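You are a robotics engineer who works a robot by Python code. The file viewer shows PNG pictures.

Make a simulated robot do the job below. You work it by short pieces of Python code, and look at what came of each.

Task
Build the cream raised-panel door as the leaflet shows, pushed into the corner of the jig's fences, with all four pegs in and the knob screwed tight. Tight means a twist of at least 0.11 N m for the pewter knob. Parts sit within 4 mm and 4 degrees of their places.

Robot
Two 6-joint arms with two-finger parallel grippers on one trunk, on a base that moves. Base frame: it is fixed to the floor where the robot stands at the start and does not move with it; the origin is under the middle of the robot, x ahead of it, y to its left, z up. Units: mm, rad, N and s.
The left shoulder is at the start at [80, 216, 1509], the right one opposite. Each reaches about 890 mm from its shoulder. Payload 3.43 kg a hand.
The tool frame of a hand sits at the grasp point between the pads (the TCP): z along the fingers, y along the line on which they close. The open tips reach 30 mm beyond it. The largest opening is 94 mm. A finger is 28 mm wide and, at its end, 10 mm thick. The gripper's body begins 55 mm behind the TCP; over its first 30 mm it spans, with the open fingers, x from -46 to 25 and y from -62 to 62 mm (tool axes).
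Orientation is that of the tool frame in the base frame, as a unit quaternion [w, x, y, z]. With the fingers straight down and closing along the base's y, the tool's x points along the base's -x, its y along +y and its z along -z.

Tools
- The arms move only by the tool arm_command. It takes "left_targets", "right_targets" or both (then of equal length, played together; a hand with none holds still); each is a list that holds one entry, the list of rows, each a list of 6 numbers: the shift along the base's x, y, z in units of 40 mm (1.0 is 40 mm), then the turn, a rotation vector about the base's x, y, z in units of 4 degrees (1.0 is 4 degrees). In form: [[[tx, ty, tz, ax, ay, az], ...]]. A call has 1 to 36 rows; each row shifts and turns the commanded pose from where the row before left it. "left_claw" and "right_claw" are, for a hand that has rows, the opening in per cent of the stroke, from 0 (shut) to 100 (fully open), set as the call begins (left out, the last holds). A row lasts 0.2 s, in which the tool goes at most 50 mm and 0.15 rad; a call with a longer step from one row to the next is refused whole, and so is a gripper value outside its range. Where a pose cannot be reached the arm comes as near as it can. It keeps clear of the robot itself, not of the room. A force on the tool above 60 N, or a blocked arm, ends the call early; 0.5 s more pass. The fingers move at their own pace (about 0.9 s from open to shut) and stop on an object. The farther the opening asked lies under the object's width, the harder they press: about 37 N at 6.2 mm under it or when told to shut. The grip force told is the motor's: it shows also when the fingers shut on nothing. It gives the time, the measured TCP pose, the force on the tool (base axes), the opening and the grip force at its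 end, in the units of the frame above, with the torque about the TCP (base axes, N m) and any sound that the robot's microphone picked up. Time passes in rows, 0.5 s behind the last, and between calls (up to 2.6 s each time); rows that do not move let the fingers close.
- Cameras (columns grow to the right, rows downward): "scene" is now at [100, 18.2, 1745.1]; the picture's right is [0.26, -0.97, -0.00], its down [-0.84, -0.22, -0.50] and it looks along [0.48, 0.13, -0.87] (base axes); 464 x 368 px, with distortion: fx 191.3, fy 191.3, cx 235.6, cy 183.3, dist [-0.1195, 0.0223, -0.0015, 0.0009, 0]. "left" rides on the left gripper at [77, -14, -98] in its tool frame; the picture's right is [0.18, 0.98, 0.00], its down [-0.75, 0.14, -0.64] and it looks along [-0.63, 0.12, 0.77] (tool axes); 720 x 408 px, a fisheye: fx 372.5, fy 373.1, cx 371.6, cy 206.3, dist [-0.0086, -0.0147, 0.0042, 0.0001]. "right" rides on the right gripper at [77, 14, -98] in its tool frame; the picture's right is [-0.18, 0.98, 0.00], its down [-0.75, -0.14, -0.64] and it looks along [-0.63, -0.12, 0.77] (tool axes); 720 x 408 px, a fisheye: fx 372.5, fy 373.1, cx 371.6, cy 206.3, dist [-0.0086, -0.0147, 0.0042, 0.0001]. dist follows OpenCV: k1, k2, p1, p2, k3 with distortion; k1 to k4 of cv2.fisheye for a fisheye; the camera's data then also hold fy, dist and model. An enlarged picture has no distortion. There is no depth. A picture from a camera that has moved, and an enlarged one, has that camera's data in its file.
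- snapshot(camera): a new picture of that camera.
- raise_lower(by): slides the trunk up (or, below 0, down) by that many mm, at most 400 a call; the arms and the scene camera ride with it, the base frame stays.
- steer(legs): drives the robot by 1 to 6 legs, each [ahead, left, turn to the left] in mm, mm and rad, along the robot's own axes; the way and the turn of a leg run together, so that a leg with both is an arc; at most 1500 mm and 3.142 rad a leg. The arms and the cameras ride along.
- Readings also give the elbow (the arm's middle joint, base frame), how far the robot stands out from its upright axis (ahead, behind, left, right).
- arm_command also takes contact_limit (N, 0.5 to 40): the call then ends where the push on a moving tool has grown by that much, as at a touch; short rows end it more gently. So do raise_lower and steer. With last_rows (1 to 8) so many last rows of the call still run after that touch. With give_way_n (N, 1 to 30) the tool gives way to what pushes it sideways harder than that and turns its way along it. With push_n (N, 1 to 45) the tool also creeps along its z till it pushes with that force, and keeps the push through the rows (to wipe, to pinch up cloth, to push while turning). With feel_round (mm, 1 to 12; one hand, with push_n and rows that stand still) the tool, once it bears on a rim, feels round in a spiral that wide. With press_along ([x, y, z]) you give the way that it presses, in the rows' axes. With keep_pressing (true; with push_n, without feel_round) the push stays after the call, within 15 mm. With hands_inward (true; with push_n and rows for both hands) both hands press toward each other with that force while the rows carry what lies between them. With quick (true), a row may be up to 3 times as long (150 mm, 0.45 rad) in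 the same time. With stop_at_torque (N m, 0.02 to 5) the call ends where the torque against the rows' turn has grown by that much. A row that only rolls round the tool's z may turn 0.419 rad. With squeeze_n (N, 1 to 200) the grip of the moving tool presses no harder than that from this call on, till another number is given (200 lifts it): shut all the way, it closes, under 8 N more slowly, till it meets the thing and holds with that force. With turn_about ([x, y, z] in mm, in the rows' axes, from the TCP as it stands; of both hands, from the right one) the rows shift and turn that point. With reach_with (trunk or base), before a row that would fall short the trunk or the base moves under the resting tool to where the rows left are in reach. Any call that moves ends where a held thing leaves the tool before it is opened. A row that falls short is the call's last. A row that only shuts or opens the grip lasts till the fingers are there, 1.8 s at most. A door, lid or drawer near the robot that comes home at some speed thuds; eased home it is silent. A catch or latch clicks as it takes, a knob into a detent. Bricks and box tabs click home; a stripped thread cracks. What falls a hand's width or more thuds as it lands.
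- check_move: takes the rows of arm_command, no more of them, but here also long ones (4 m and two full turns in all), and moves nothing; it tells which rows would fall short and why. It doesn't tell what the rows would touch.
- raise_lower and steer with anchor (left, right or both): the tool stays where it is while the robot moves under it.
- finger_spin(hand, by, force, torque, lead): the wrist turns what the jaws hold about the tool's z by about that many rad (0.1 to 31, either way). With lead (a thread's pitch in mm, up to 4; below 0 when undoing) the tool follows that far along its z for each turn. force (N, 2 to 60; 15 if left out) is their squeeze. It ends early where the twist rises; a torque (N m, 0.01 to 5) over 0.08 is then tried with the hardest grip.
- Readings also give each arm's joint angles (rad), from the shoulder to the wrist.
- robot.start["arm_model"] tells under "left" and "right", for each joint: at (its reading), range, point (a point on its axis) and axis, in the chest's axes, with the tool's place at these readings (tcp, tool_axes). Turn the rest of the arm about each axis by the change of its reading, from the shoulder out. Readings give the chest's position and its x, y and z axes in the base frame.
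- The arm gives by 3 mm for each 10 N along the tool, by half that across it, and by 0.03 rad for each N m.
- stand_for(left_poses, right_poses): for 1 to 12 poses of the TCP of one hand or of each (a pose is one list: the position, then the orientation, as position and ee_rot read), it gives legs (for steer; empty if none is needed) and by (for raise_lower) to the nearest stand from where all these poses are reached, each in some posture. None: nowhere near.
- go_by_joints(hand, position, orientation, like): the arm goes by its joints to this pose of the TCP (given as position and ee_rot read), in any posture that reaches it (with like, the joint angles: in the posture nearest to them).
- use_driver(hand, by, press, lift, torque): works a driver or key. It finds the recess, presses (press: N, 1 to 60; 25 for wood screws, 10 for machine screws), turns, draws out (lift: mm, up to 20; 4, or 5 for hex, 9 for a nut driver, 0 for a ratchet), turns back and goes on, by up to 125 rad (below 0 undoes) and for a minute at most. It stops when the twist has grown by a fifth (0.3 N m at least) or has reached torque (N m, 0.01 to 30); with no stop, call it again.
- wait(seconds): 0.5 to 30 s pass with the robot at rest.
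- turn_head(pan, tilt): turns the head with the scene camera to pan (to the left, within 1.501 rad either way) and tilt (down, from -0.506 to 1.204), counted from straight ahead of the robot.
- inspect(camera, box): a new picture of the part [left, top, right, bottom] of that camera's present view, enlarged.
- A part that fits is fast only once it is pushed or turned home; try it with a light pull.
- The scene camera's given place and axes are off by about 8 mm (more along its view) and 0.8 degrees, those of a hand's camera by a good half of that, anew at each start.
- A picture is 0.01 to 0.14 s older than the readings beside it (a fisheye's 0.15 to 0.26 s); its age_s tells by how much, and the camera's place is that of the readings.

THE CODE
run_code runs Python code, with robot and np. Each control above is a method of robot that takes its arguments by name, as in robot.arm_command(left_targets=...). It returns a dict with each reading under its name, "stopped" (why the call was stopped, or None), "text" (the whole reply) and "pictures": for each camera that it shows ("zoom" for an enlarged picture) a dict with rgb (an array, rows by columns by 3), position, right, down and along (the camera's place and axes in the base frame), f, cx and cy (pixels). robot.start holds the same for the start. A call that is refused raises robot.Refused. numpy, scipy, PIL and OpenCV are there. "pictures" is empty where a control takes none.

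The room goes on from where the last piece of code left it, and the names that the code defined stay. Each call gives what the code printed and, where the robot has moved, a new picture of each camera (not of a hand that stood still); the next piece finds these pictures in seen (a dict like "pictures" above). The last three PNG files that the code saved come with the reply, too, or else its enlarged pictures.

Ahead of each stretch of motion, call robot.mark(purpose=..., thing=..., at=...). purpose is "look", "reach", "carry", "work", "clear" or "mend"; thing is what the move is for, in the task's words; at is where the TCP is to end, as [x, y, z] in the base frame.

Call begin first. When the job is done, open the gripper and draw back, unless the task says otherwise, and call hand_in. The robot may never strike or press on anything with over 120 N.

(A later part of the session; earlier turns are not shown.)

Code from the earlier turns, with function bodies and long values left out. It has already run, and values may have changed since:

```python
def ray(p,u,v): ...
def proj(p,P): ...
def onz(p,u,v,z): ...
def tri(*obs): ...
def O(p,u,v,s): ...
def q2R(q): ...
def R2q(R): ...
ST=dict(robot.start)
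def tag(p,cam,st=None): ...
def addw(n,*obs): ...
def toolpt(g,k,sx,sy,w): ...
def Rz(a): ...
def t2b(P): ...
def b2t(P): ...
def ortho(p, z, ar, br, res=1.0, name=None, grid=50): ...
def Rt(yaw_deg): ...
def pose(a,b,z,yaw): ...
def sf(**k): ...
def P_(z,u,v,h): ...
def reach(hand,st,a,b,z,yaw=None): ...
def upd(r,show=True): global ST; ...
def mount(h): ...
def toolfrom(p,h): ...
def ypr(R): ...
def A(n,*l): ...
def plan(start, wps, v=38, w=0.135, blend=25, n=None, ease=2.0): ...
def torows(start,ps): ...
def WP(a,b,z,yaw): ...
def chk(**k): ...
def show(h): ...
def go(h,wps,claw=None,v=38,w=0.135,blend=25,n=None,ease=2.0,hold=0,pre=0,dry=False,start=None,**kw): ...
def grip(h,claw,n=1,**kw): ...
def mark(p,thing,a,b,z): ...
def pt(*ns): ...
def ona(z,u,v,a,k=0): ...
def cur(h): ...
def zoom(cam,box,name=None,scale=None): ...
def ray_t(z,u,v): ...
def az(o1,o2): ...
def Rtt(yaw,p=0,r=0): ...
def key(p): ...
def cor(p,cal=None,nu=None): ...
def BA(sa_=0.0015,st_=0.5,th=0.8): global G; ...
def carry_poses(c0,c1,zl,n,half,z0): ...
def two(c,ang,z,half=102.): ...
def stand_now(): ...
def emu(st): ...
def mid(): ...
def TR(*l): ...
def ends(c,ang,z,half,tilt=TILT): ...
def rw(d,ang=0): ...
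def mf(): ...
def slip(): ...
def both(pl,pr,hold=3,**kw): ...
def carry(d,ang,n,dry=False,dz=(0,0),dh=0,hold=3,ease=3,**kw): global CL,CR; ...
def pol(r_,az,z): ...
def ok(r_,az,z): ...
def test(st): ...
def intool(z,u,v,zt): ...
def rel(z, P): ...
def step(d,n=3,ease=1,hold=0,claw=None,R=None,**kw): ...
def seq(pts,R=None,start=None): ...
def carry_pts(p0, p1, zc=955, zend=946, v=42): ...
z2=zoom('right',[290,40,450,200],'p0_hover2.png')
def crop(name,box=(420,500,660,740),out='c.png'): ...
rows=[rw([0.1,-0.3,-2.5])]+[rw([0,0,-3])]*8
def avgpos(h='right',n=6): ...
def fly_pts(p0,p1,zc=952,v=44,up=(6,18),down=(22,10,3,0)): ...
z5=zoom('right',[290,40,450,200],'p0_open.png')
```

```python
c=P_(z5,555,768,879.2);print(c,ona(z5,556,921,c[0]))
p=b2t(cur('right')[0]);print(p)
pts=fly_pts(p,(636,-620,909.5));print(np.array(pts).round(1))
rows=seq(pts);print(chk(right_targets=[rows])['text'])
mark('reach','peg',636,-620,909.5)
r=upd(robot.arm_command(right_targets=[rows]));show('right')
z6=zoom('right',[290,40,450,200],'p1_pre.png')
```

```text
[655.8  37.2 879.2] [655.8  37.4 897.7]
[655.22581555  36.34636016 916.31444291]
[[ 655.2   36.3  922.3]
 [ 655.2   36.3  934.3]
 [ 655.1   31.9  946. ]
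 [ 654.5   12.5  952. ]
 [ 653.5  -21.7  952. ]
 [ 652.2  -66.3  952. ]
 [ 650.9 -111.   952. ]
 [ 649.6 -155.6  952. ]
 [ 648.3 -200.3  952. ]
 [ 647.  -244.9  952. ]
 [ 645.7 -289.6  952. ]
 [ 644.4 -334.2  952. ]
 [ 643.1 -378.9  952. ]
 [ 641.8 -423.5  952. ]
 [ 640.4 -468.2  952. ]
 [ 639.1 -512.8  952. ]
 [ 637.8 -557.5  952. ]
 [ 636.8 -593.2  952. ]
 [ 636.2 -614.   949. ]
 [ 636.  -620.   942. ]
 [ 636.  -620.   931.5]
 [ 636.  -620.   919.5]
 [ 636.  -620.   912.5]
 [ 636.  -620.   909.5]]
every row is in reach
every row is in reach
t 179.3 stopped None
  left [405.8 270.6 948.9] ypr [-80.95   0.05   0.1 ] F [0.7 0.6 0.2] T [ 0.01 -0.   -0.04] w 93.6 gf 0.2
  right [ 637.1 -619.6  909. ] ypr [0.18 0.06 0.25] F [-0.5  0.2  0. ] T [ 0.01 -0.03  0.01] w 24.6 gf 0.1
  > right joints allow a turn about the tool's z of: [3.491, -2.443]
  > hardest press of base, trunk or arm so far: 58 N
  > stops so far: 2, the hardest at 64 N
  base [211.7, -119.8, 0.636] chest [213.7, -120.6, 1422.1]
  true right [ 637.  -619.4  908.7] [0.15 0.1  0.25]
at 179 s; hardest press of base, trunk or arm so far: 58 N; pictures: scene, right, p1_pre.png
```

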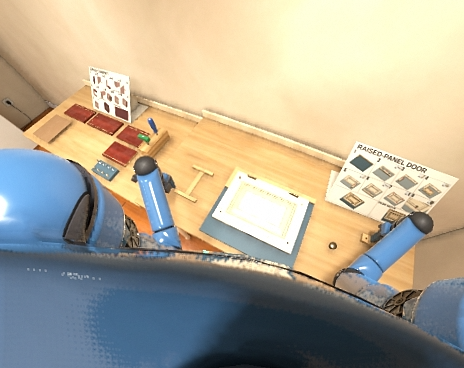

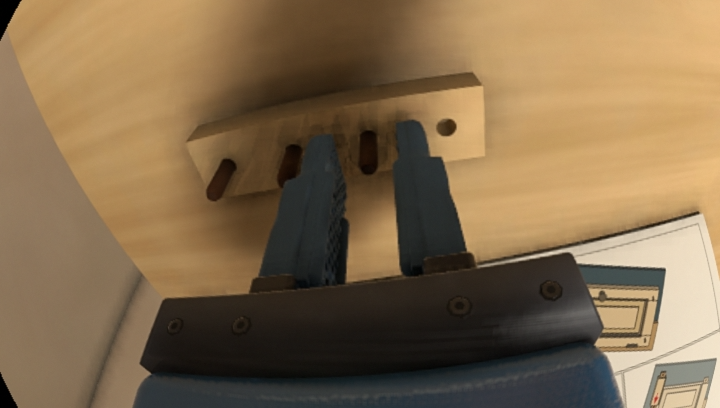

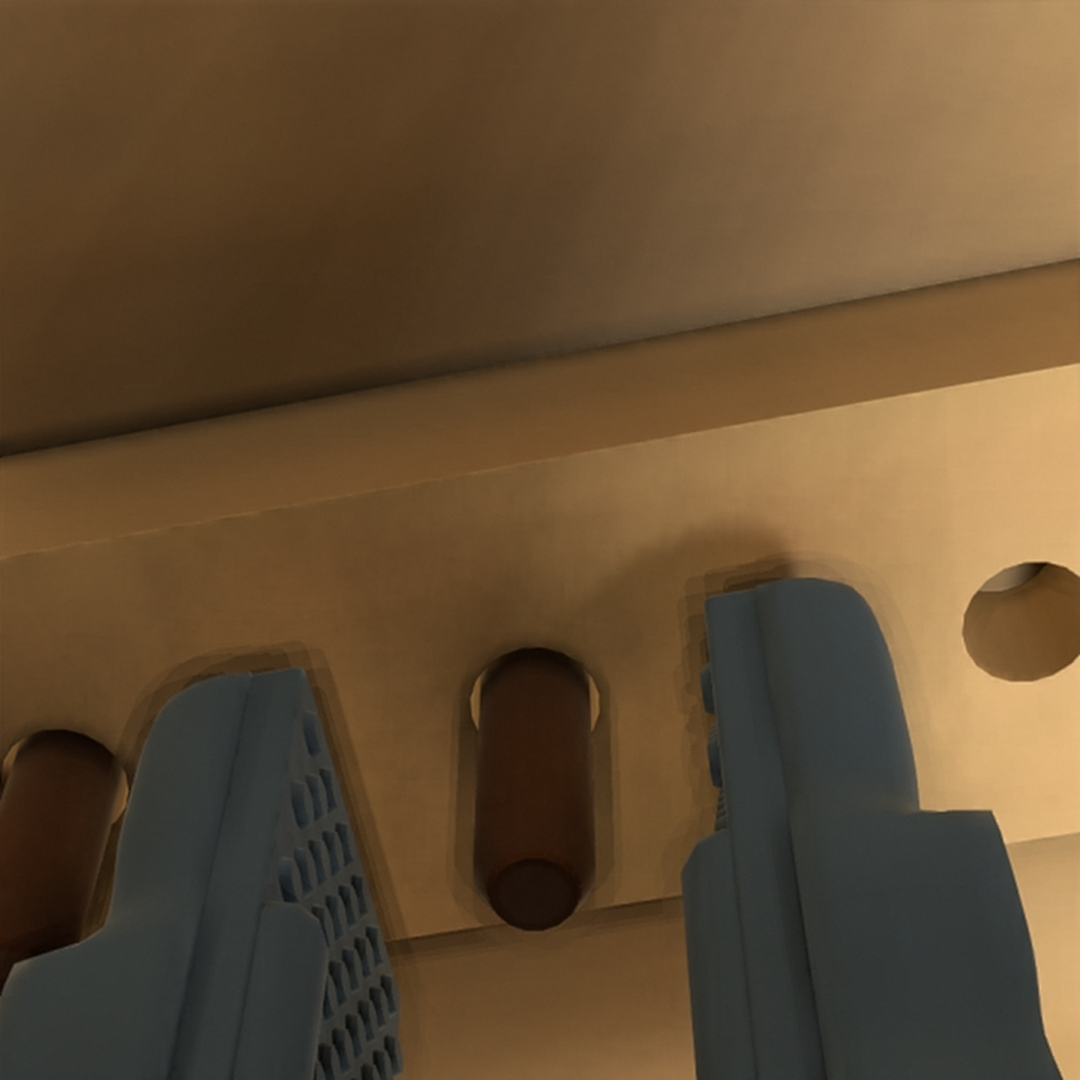

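```python
c=P_(z6,535,705,865.9);print(c,rel(z6,c).round(1),rel(z6,ona(z6,534,893,c[0])).round(1))
if abs(rel(z6,c)[1])<1.2:
    grip('right',0)
    z7=zoom('right',[290,40,450,200],'p1_held.png')
```

```text
[ 635.6 -619.3  865.9] [ -1.3  -0.1 -42.7] [ -1.3  -0.1 -18.9]
t 180.5 stopped None
  left [405.8 270.6 948.9] ypr [-80.95   0.05   0.1 ] F [-0.  -0.3 -0.5] T [ 0.03  0.02 -0.03] w 93.6 gf 0.0
  right [ 637.4 -619.6  908.8] ypr [0.18 0.06 0.25] F [-0.9 -0.3 -0.5] T [ 0.02 -0.02  0.02] w 6.2 gf 37.1
  > left_mean force: [0.05, 0.19, 0.04]
  > right_mean force: [0.22, -0.23, 0.12]
  > right joints allow a turn about the tool's z of: [3.491, -2.443]
  > hardest press of base, trunk or arm so far: 58 N
  > stops so far: 2, the hardest at 64 N
  base [211.7, -119.8, 0.636] chest [213.8, -120.7, 1422.1]
  true right [ 637.2 -619.3  908.6] [0.15 0.1  0.25]
at 181 s; hardest press of base, trunk or arm so far: 58 N; pictures: scene, right, p1_held.png
```

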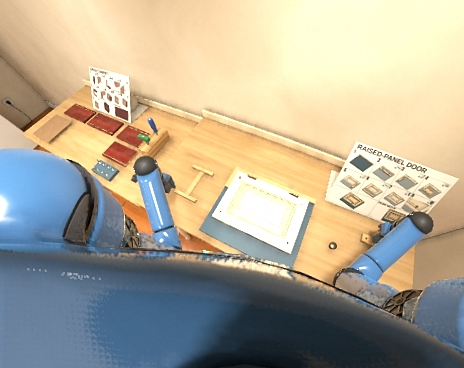

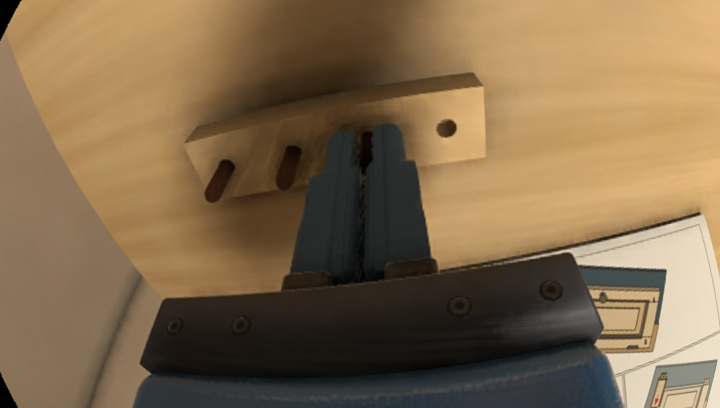

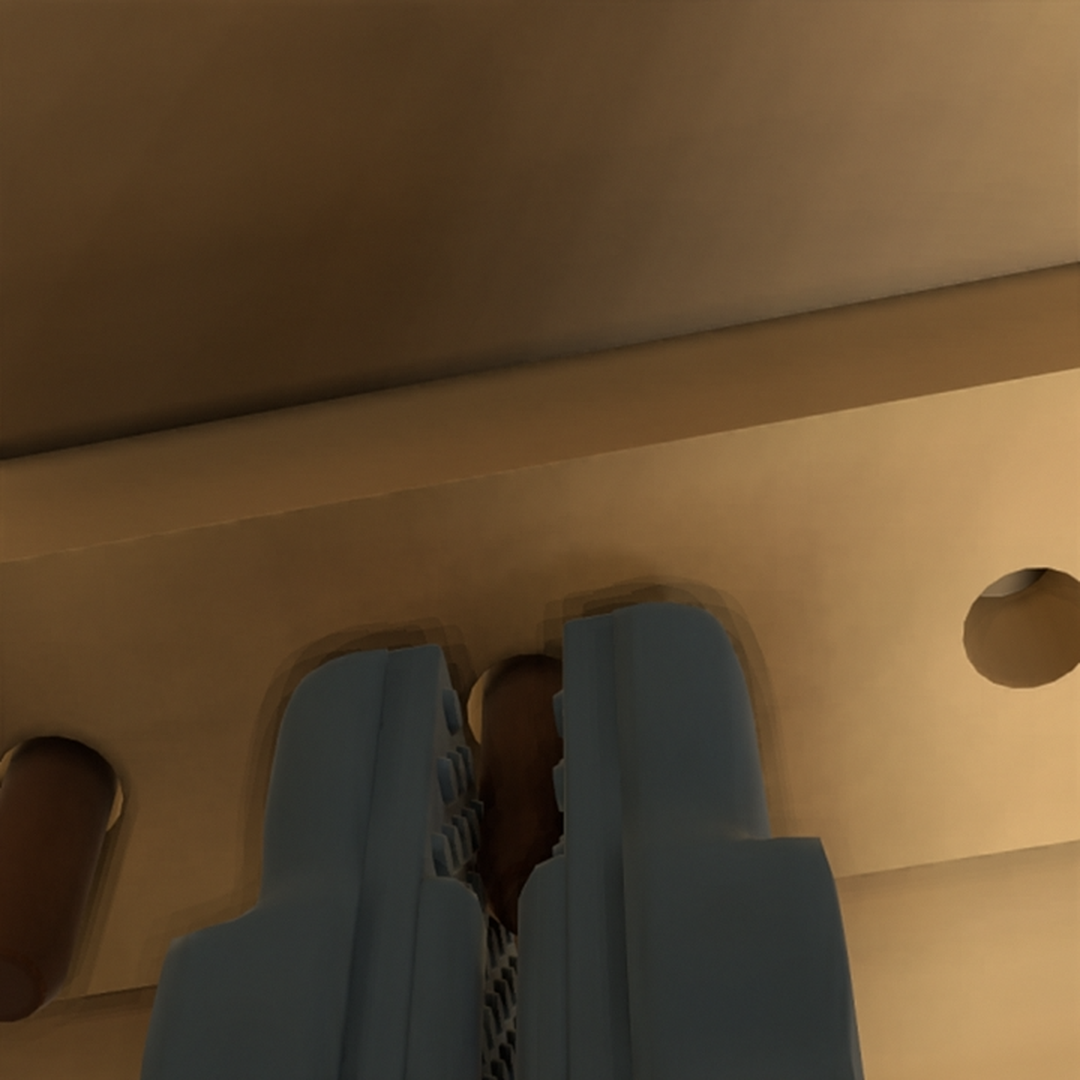

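```python
p=b2t(cur('right')[0])
pts=carry_pts(p,(465.6,37.6),zc=953,zend=943)+[(465.6,37.6,940)]
rows=seq(pts);ck=chk(right_targets=[rows])['text']
if ck.startswith('every'):
    mark('carry','peg',465.6,37.6,916)
    r=upd(robot.arm_command(right_targets=[rows]));show('right')
    z1=zoom('right',[290,40,450,200],'p1_hover.png');crop('p1_hover.png')
```

```text
every row is in reach
t 185.7 stopped None
  left [405.7 270.7 948.8] ypr [-80.95  -0.05   0.15] F [-0.4 -0.1 -0.3] T [0.02 0.02 0.01] w 93.6 gf 0.0
  right [465.5  38.5 939.4] ypr [-0.04  0.2   0.16] F [ 0.6 -0.6 -0.2] T [ 0.01 -0.02  0.03] w 6.2 gf 36.3
  > right joints allow a turn about the tool's z of: [1.745, -4.014]
  > hardest press of base, trunk or arm so far: 58 N
  > stops so far: 2, the hardest at 64 N
  base [211.7, -119.8, 0.636] chest [213.6, -120.5, 1422.1]
  true right [466.3  38.4 939.6] [0.04 0.11 0.16]
at 186 s; hardest press of base, trunk or arm so far: 58 N; pictures: scene, right, p1_hover.png, c.png
```

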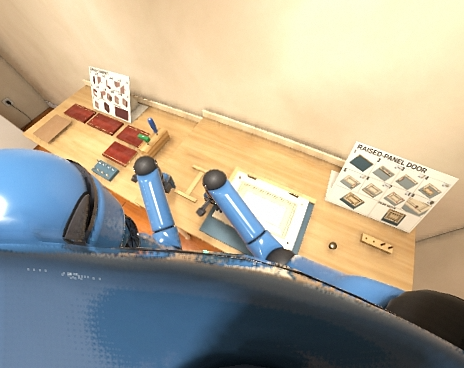

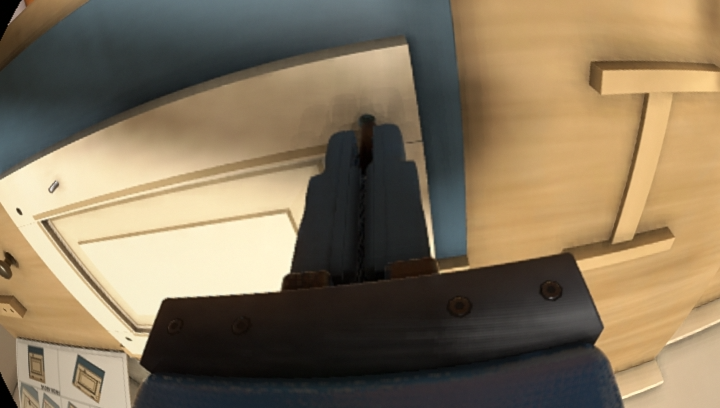

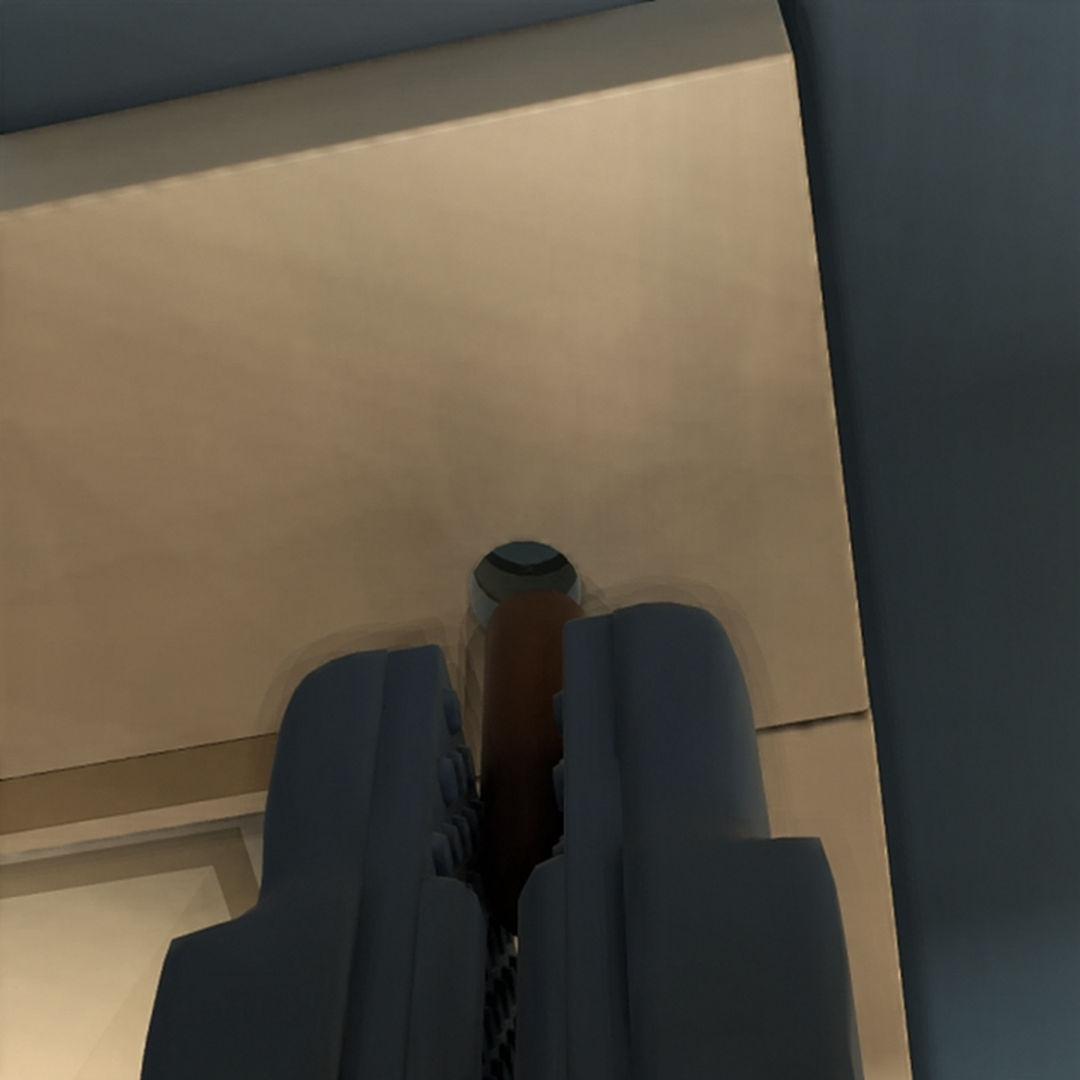

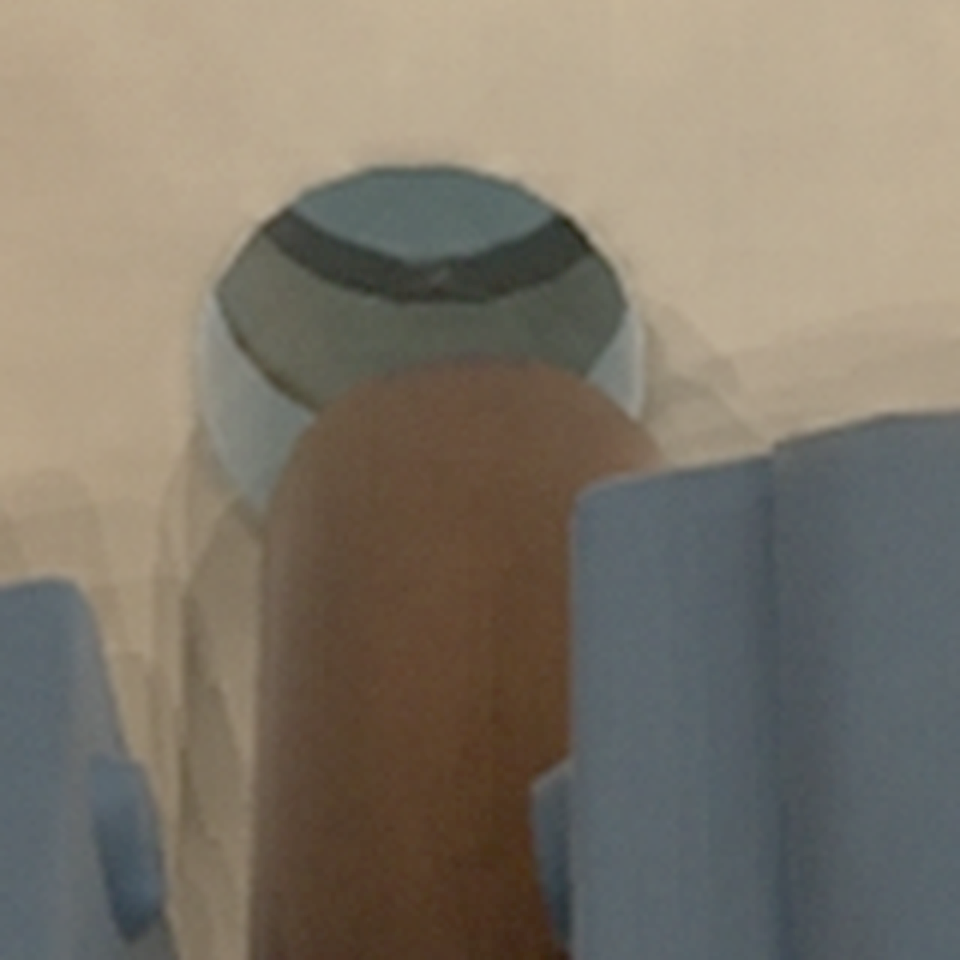

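```python
def off(z,cu,cv,pa=0.,pb=0.,L=55.6):
    u,v=420+cu/4,500+cv/4
    t,R=z['tool']['right'][:2]
    H=P_(z,u,v,879.2);tip=b2t(t+R@[-pa,pb,L]);print('hole',H,'tip',tip.round(1),'tcp',b2t(t).round(1),'d',(H-tip).round(1));return H-tip
d=off(z1,422,367,-0.6,-0.2,55.0)
print(b2t(cur('right')[0]))
```

```text
hole [465.6  37.3 879.2] tip [466.1  38.2 884.8] tcp [466.8  38.3 939.8] d [-0.5 -0.9 -5.6]
[466.27118075  38.37195264 939.62151609]
at 186 s; hardest press of base, trunk or arm so far: 58 N; pictures: none, as the robot has not moved
```

```python
mark('work','peg',465.7,37.4,915.5)
rows=[rw([-0.6,-0.9,-2])]+[rw([0,0,-3])]*9
r=upd(robot.arm_command(right_targets=[rows],contact_limit=12));show('right')
z3=zoom('right',[290,40,450,200],'p1_in.png')
```

```text
t 187.9 stopped None
  left [405.4 270.7 949.3] ypr [-80.95   0.05   0.1 ] F [ 0.5 -0.2  0.1] T [ 0.01 -0.    0.05] w 93.6 gf 0.0
  right [464.3  37.2 917.1] ypr [-0.04  0.09  0.14] F [ 0.9 -1.6 10.3] T [-0.07  0.04 -0.03] w 6.2 gf 37.2
  > right joints allow a turn about the tool's z of: [1.745, -4.014]
  > hardest press of base, trunk or arm so far: 58 N
  > stops so far: 2, the hardest at 64 N
  base [211.8, -119.8, 0.636] chest [213.2, -121.6, 1422.7]
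  true right [465.3  36.2 916.2] [-0.    0.08  0.11]
at 188 s; hardest press of base, trunk or arm so far: 58 N; pictures: scene, right, p1_in.png
```

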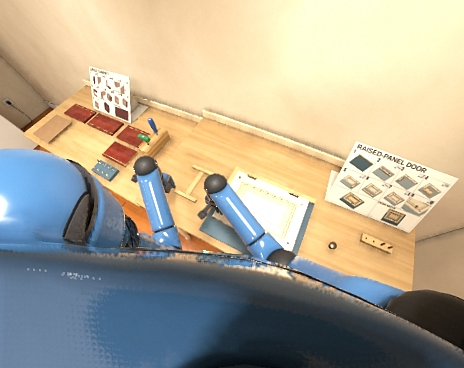

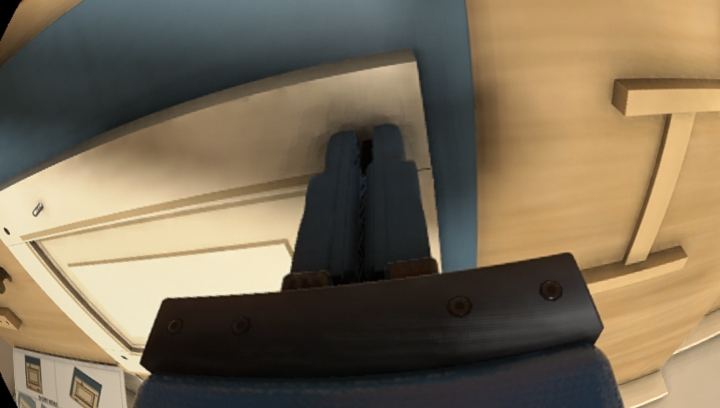

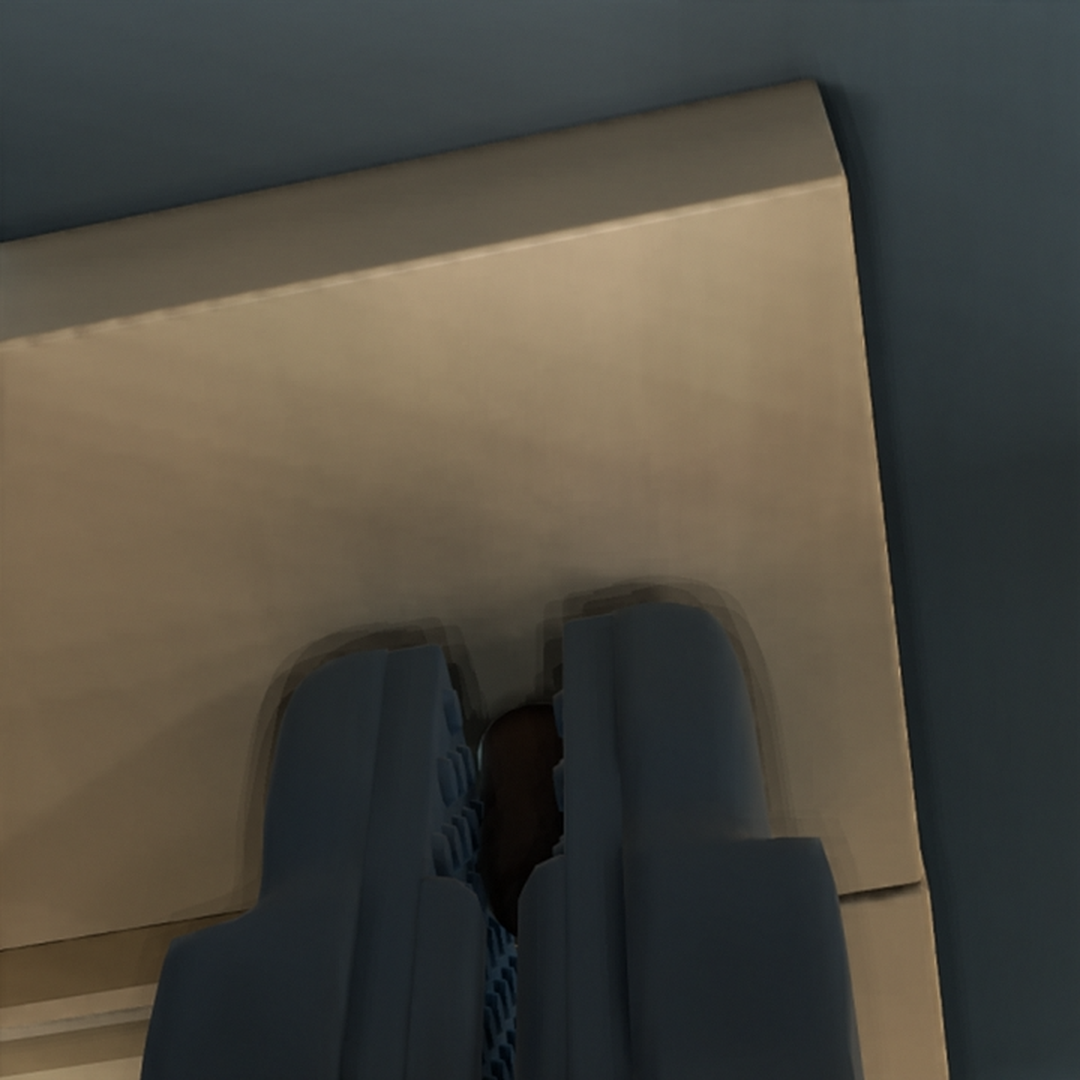

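```python
mark('clear','peg',465.3,36.5,917)
r=upd(robot.arm_command(right_targets=[[rw([0,0,3]),rw([0,0,2.5]),[0.]*6]],right_claw=26));show('right')
z5=zoom('right',[290,40,450,200],'p1_open.png')
assert ST['right_grip_width']>22 and np.linalg.norm(ST['right_force'])<3
p=b2t(cur('right')[0])
pts=fly_pts(p,(635.7,-654.6,909.5))
rows=seq(pts);ck=chk(right_targets=[rows])['text']
if ck.startswith('every'):
    mark('reach','peg',635.7,-654.6,909.5)
    r=upd(robot.arm_command(right_targets=[rows]));show('right')
    z6=zoom('right',[290,40,450,200],'p2_pre.png')
```

```text
t 188.7 stopped None
  left [405.7 270.6 947.7] ypr [-80.95  -0.05   0.15] F [-0.4  0.5 -0.6] T [0.01 0.02 0.01] w 93.6 gf 0.1
  right [463.8  37.1 917.5] ypr [-0.04  0.09  0.14] F [-0.4  0.2  0.2] T [-0.02  0.03 -0.01] w 24.2 gf 0.0
  > right joints allow a turn about the tool's z of: [1.745, -4.014]
  > hardest press of base, trunk or arm so far: 58 N
  > stops so far: 2, the hardest at 64 N
  base [211.7, -119.7, 0.636] chest [213.3, -119.0, 1423.0]
  true right [464.8  36.1 916.7] [0.01 0.06 0.12]
every row is in reach
t 194.2 stopped None
  left [405.7 270.5 947.7] ypr [-80.95   0.05   0.1 ] F [-0.3 -0.4  0.2] T [ 0.03  0.03 -0.02] w 93.6 gf 0.1
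  right [ 636.5 -655.2  909.9] ypr [ 0.07 -0.17 -0.27] F [ 0.3  0.1 -0.6] T [-0.    0.01  0.02] w 24.2 gf 0.0
  > right joints allow a turn about the tool's z of: [3.491, -2.269]
  > hardest press of base, trunk or arm so far: 58 N
  > stops so far: 2, the hardest at 64 N
  base [211.7, -119.8, 0.636] chest [213.4, -119.2, 1423.1]
  true right [ 636.2 -655.2  910.1] [ 0.03 -0.17 -0.22]
at 194 s; hardest press of base, trunk or arm so far: 58 N; pictures: scene, right, p1_open.png, p2_pre.png
```

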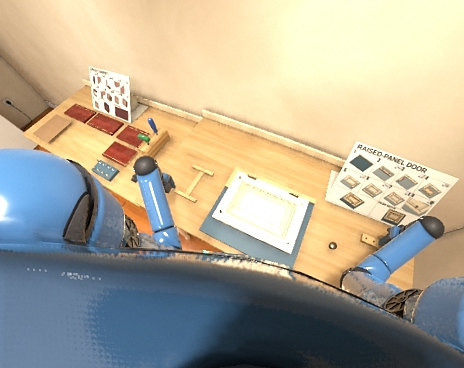

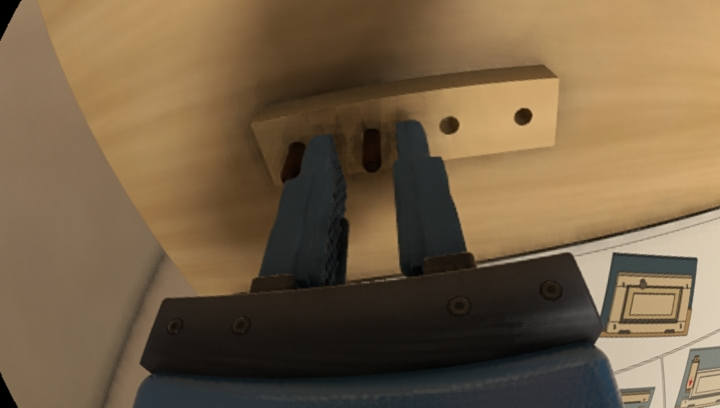

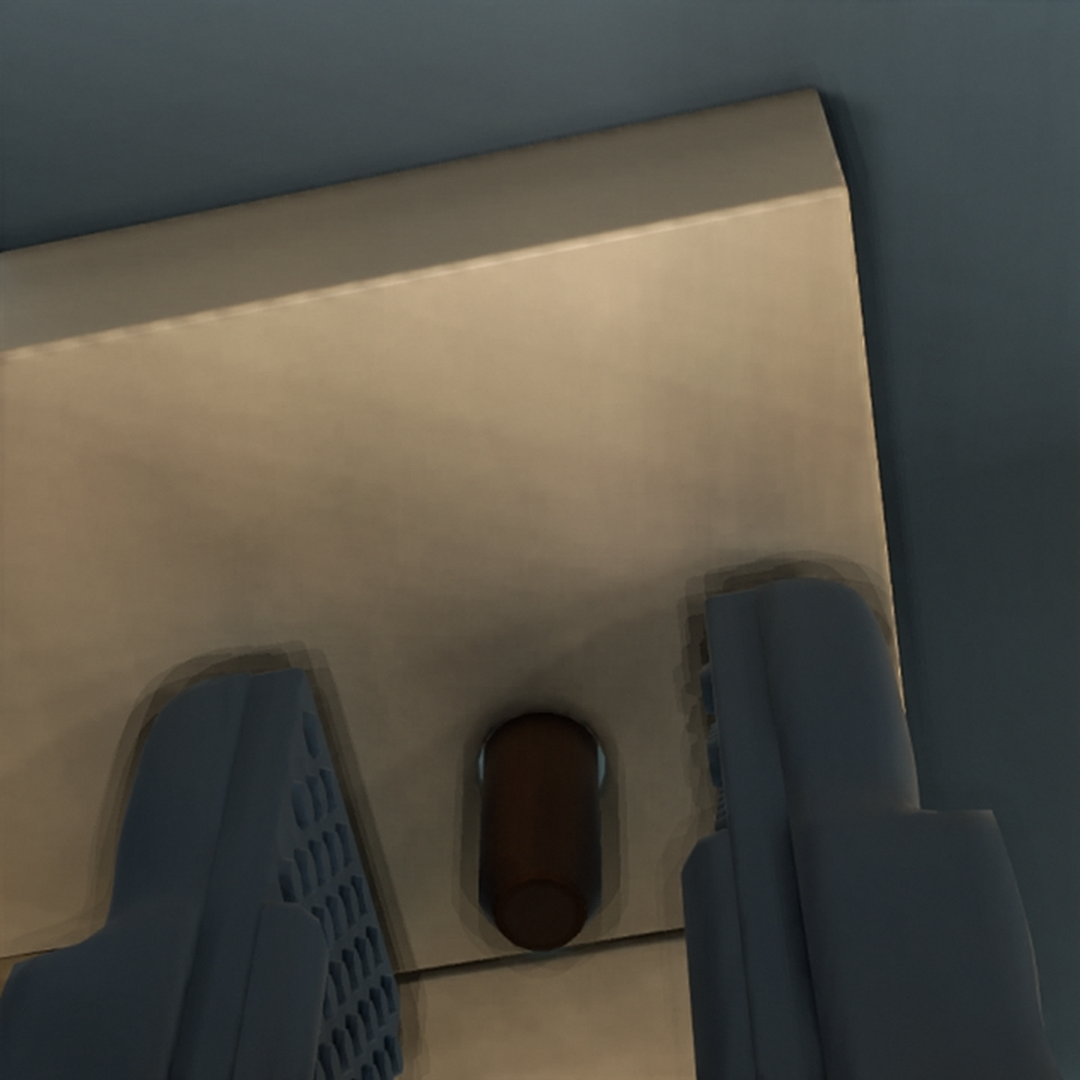

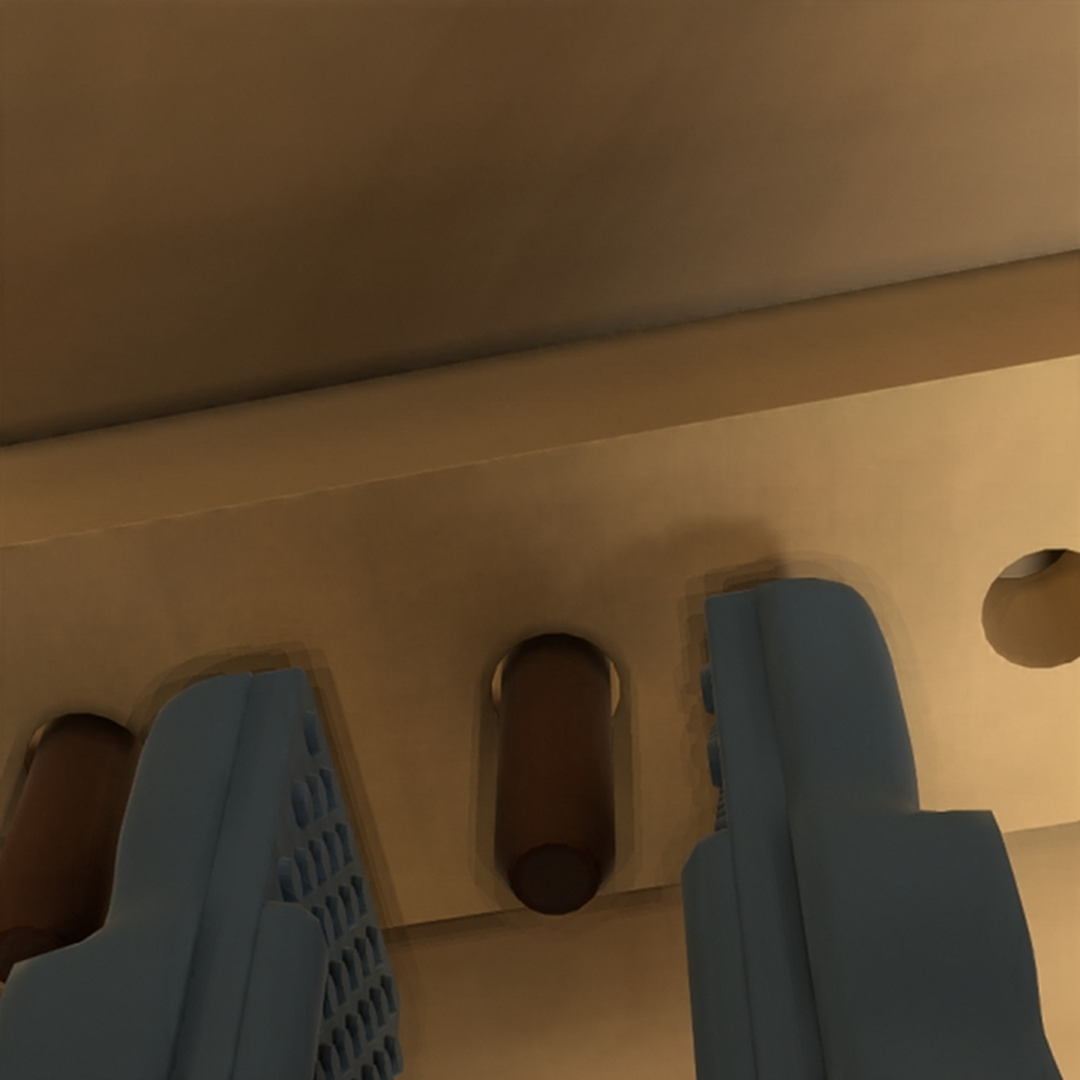

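```python
c=P_(z6,556,689,865.9);o=rel(z6,c);print(c,o.round(1),rel(z6,ona(z6,555,878,c[0])).round(1))
r=upd(robot.arm_command(right_targets=[[rw([0,float(np.clip(o[1],-2,2)),-0.6]),[0.]*6,[0.]*6]],right_claw=0));show('right')
z7=zoom('right',[290,40,450,200],'p2_held.png')
```

```text
[ 634.8 -654.1  865.9] [ -1.2   1.2 -44.4] [ -1.2   1.2 -20.3]
t 194.9 stopped None
  left [405.7 270.4 947.7] ypr [-80.95   0.05   0.1 ] F [-0.  -0.8  0.4] T [ 0.   -0.01 -0.01] w 93.6 gf 0.0
  right [ 635.1 -653.5  908.4] ypr [ 0.07 -0.17 -0.27] F [-0.4 -0.  -0.9] T [-0.01  0.03  0.  ] w 6.7 gf 36.7
  > left_mean force: [0.0, 0.1, -0.28]
  > right_mean force: [-0.13, -0.39, -0.24]
  > right joints allow a turn about the tool's z of: [3.491, -2.269]
  > hardest press of base, trunk or arm so far: 58 N
  > stops so far: 2, the hardest at 64 N
  base [211.7, -119.8, 0.636] chest [213.5, -119.2, 1423.1]
  true right [ 635.1 -654.5  908.6] [-0.03 -0.22 -0.25]
at 195 s; hardest press of base, trunk or arm so far: 58 N; pictures: scene, right, p2_held.png
```

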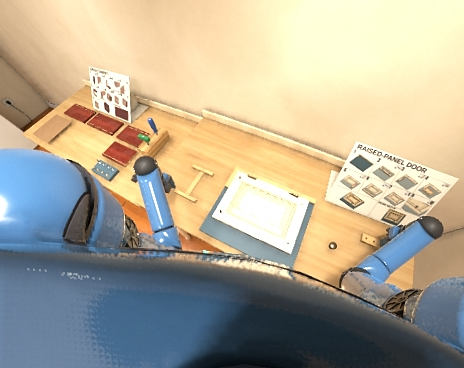

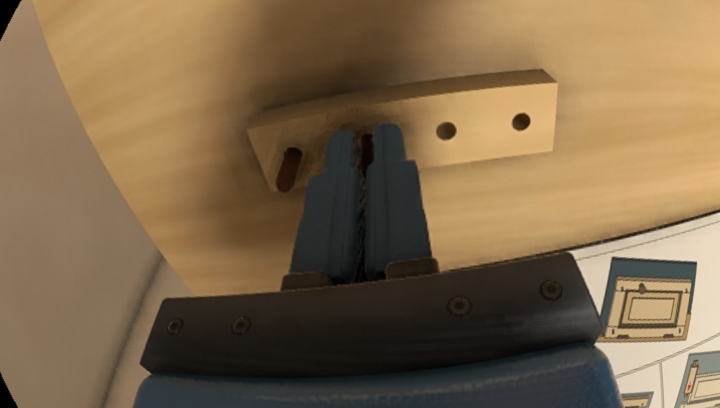

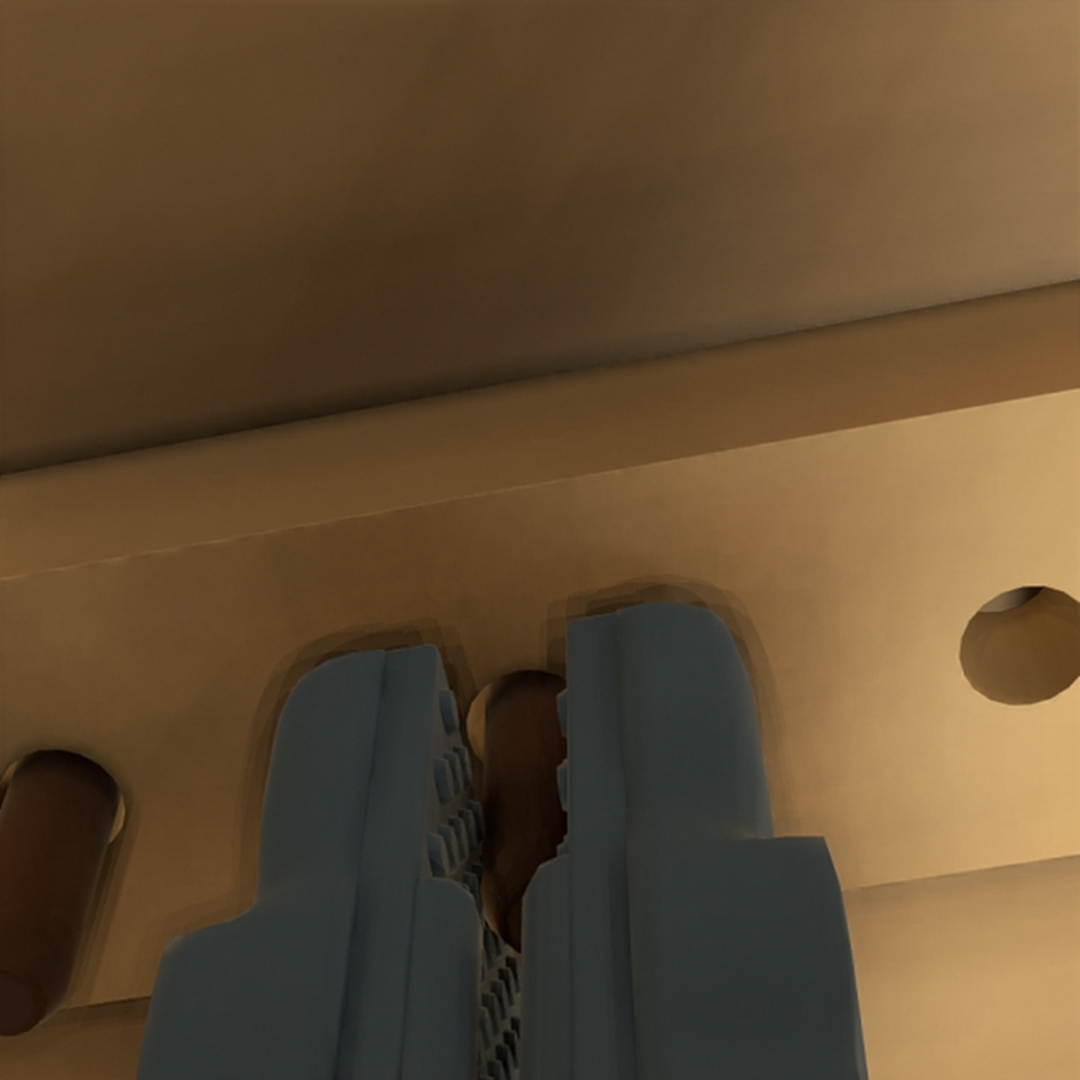

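```python
p=b2t(cur('right')[0])
pts=carry_pts(p,(655.3,-272.8),zc=953,zend=943)+[(655.3,-272.8,939.5)]
rows=seq(pts);ck=chk(right_targets=[rows])['text']
if ck.startswith('every'):
    mark('carry','peg',655.3,-272.8,916)
    r=upd(robot.arm_command(right_targets=[rows]));show('right')
    z1=zoom('right',[290,40,450,200],'p2_hover.png');crop('p2_hover.png')
```

```text
every row is in reach
t 198.8 stopped None
  left [405.7 270.5 947.7] ypr [-80.95   0.05   0.1 ] F [ 0.1 -0.4 -0.8] T [-0.02 -0.04 -0.01] w 93.6 gf 0.0
  right [ 657.6 -271.4  940.5] ypr [0.07 0.2  0.16] F [0.5 0.5 0.1] T [-0.03 -0.04 -0.01] w 6.6 gf 36.9
  > right joints allow a turn about the tool's z of: [2.618, -3.316]
  > hardest press of base, trunk or arm so far: 58 N
  > stops so far: 2, the hardest at 64 N
  base [211.7, -119.8, 0.636] chest [213.5, -119.1, 1423.1]
  true right [ 657.2 -271.5  940.4] [0.05 0.09 0.22]
at 199 s; hardest press of base, trunk or arm so far: 58 N; pictures: scene, right, p2_hover.png, c.png
```

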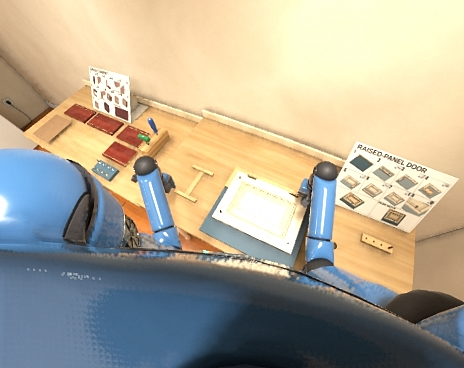

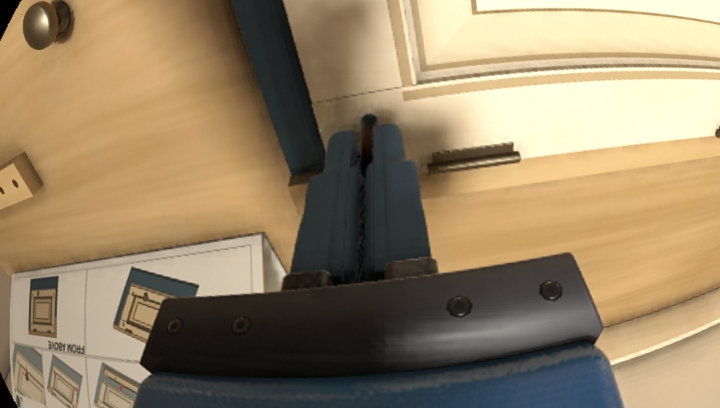

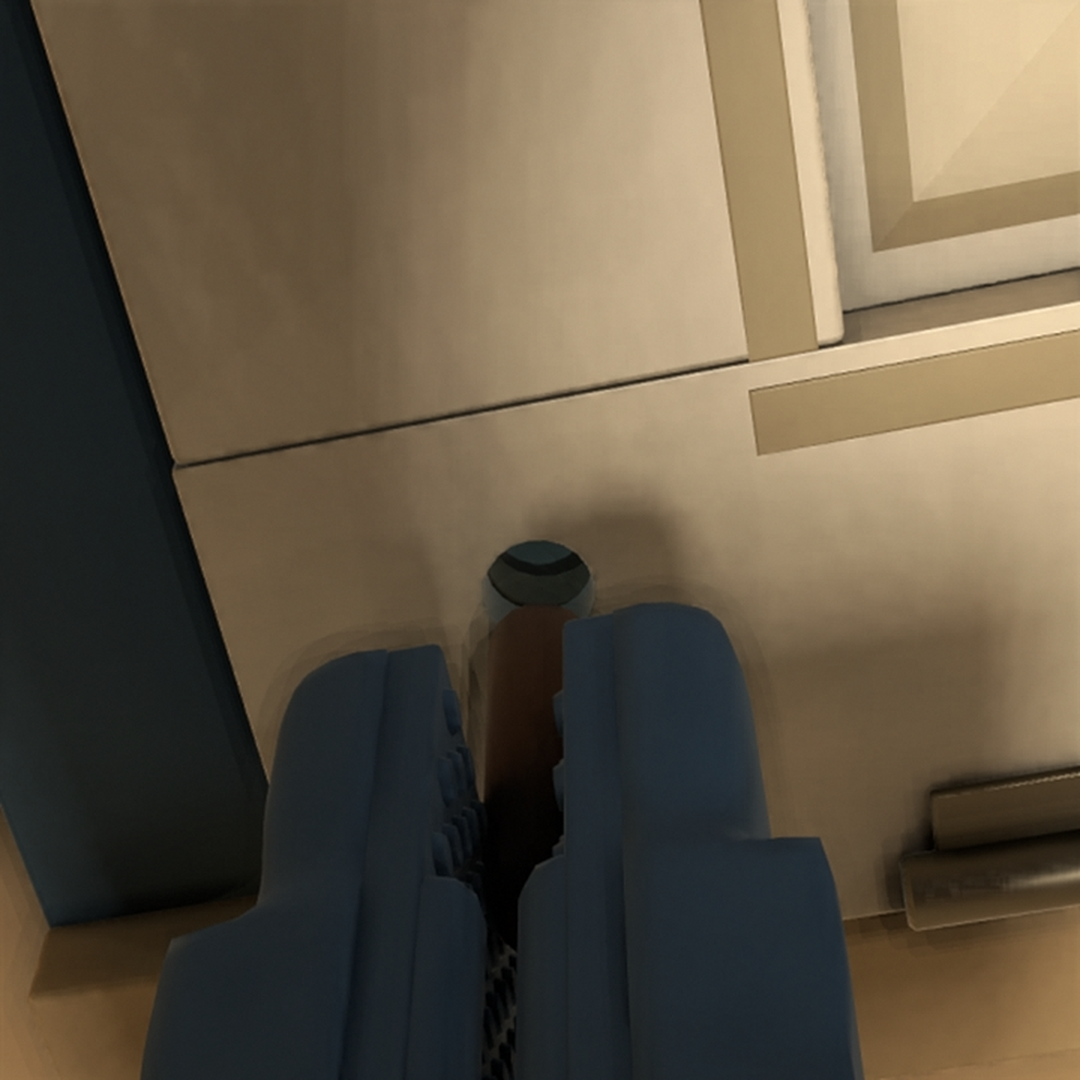

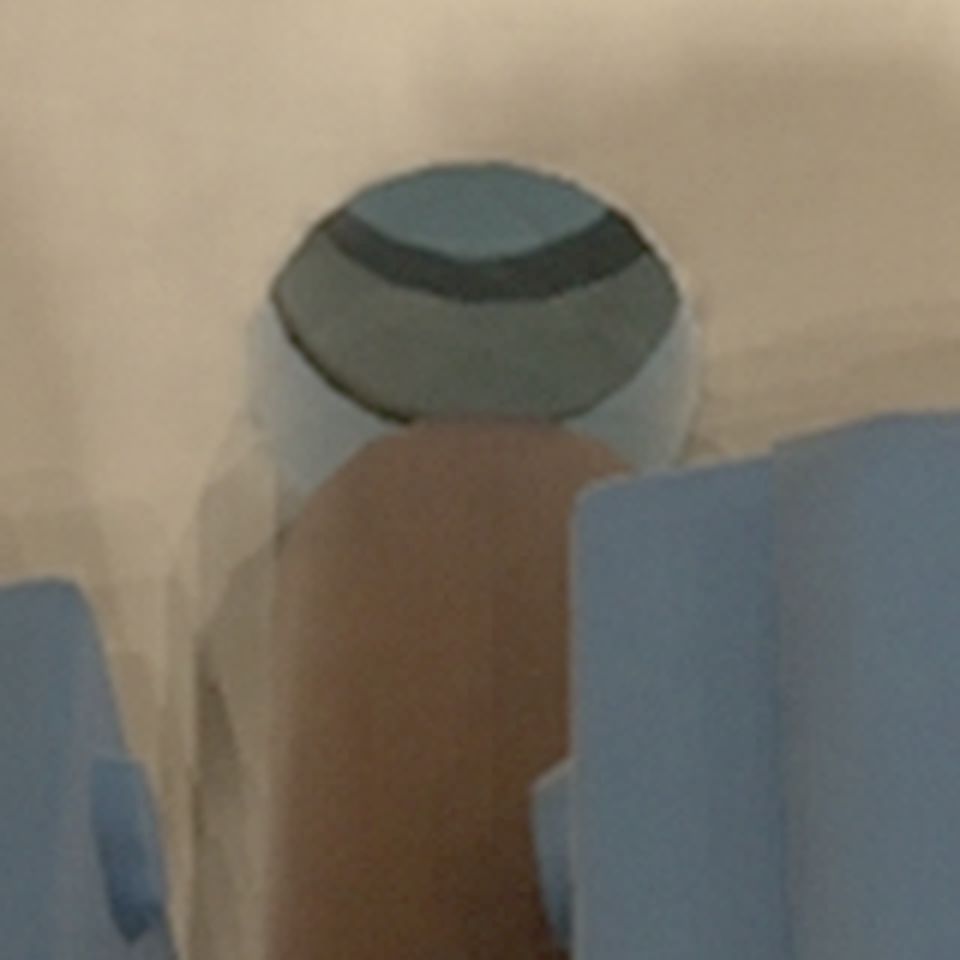

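```python
print(intool(z2,541,590,54.6),intool(z1,541,604.3,54.0))
d=off(z1,477,364,1.0,0.0,55.0)
assert np.linalg.norm(d[:2])<3.5
p=b2t(cur('right')[0])
mark('work','peg',p[0]+d[0],p[1]+d[1],915.5)
rows=[rw([d[0]*.7,d[1]*.7,-1]),rw([d[0]*.3,d[1]*.3,-2])]+[rw([0,0,-3])]*9
r=upd(robot.arm_command(right_targets=[rows],contact_limit=12));show('right')
z3=zoom('right',[290,40,450,200],'p2_in.png')
```

```text
[ 4.   0.6 54.6] [ 3.2  0.5 54. ]
hole [ 656.1 -271.4  879.2] tip [ 657.9 -271.3  885.3] tcp [ 657.  -271.5  940.3] d [-1.8 -0.1 -6.1]
t 201.7 stopped stopped in row 11 (right hand): the force on the tool changed by as much as was asked; the commanded pose now lies on the row's line, as far along as the tool got
  left [405.6 270.5 947.6] ypr [-80.95  -0.05   0.15] F [1.1 0.6 0.2] T [-0.01 -0.02  0.02] w 93.6 gf 0.0
  right [ 653.3 -273.1  917.9] ypr [ 0.07 -0.05  0.22] F [-0.3 -0.9  0.8] T [ 0.   -0.01  0.  ] w 6.6 gf 36.9
  > right joints allow a turn about the tool's z of: [2.618, -3.316]
  > hardest press of base, trunk or arm so far: 58 N
  > stops so far: 2, the hardest at 64 N
  > stopped in row 11 (right hand): the force on the tool changed by as much as was asked; the commanded pose now lies on the row's line, as far along as the tool got
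  base [211.8, -119.7, 0.636] chest [213.2, -119.1, 1423.0]
  true right [ 654.5 -272.2  917.4] [ 0.   -0.2   0.25]
at 202 s; hardest press of base, trunk or arm so far: 58 N; pictures: scene, right, p2_in.png
```

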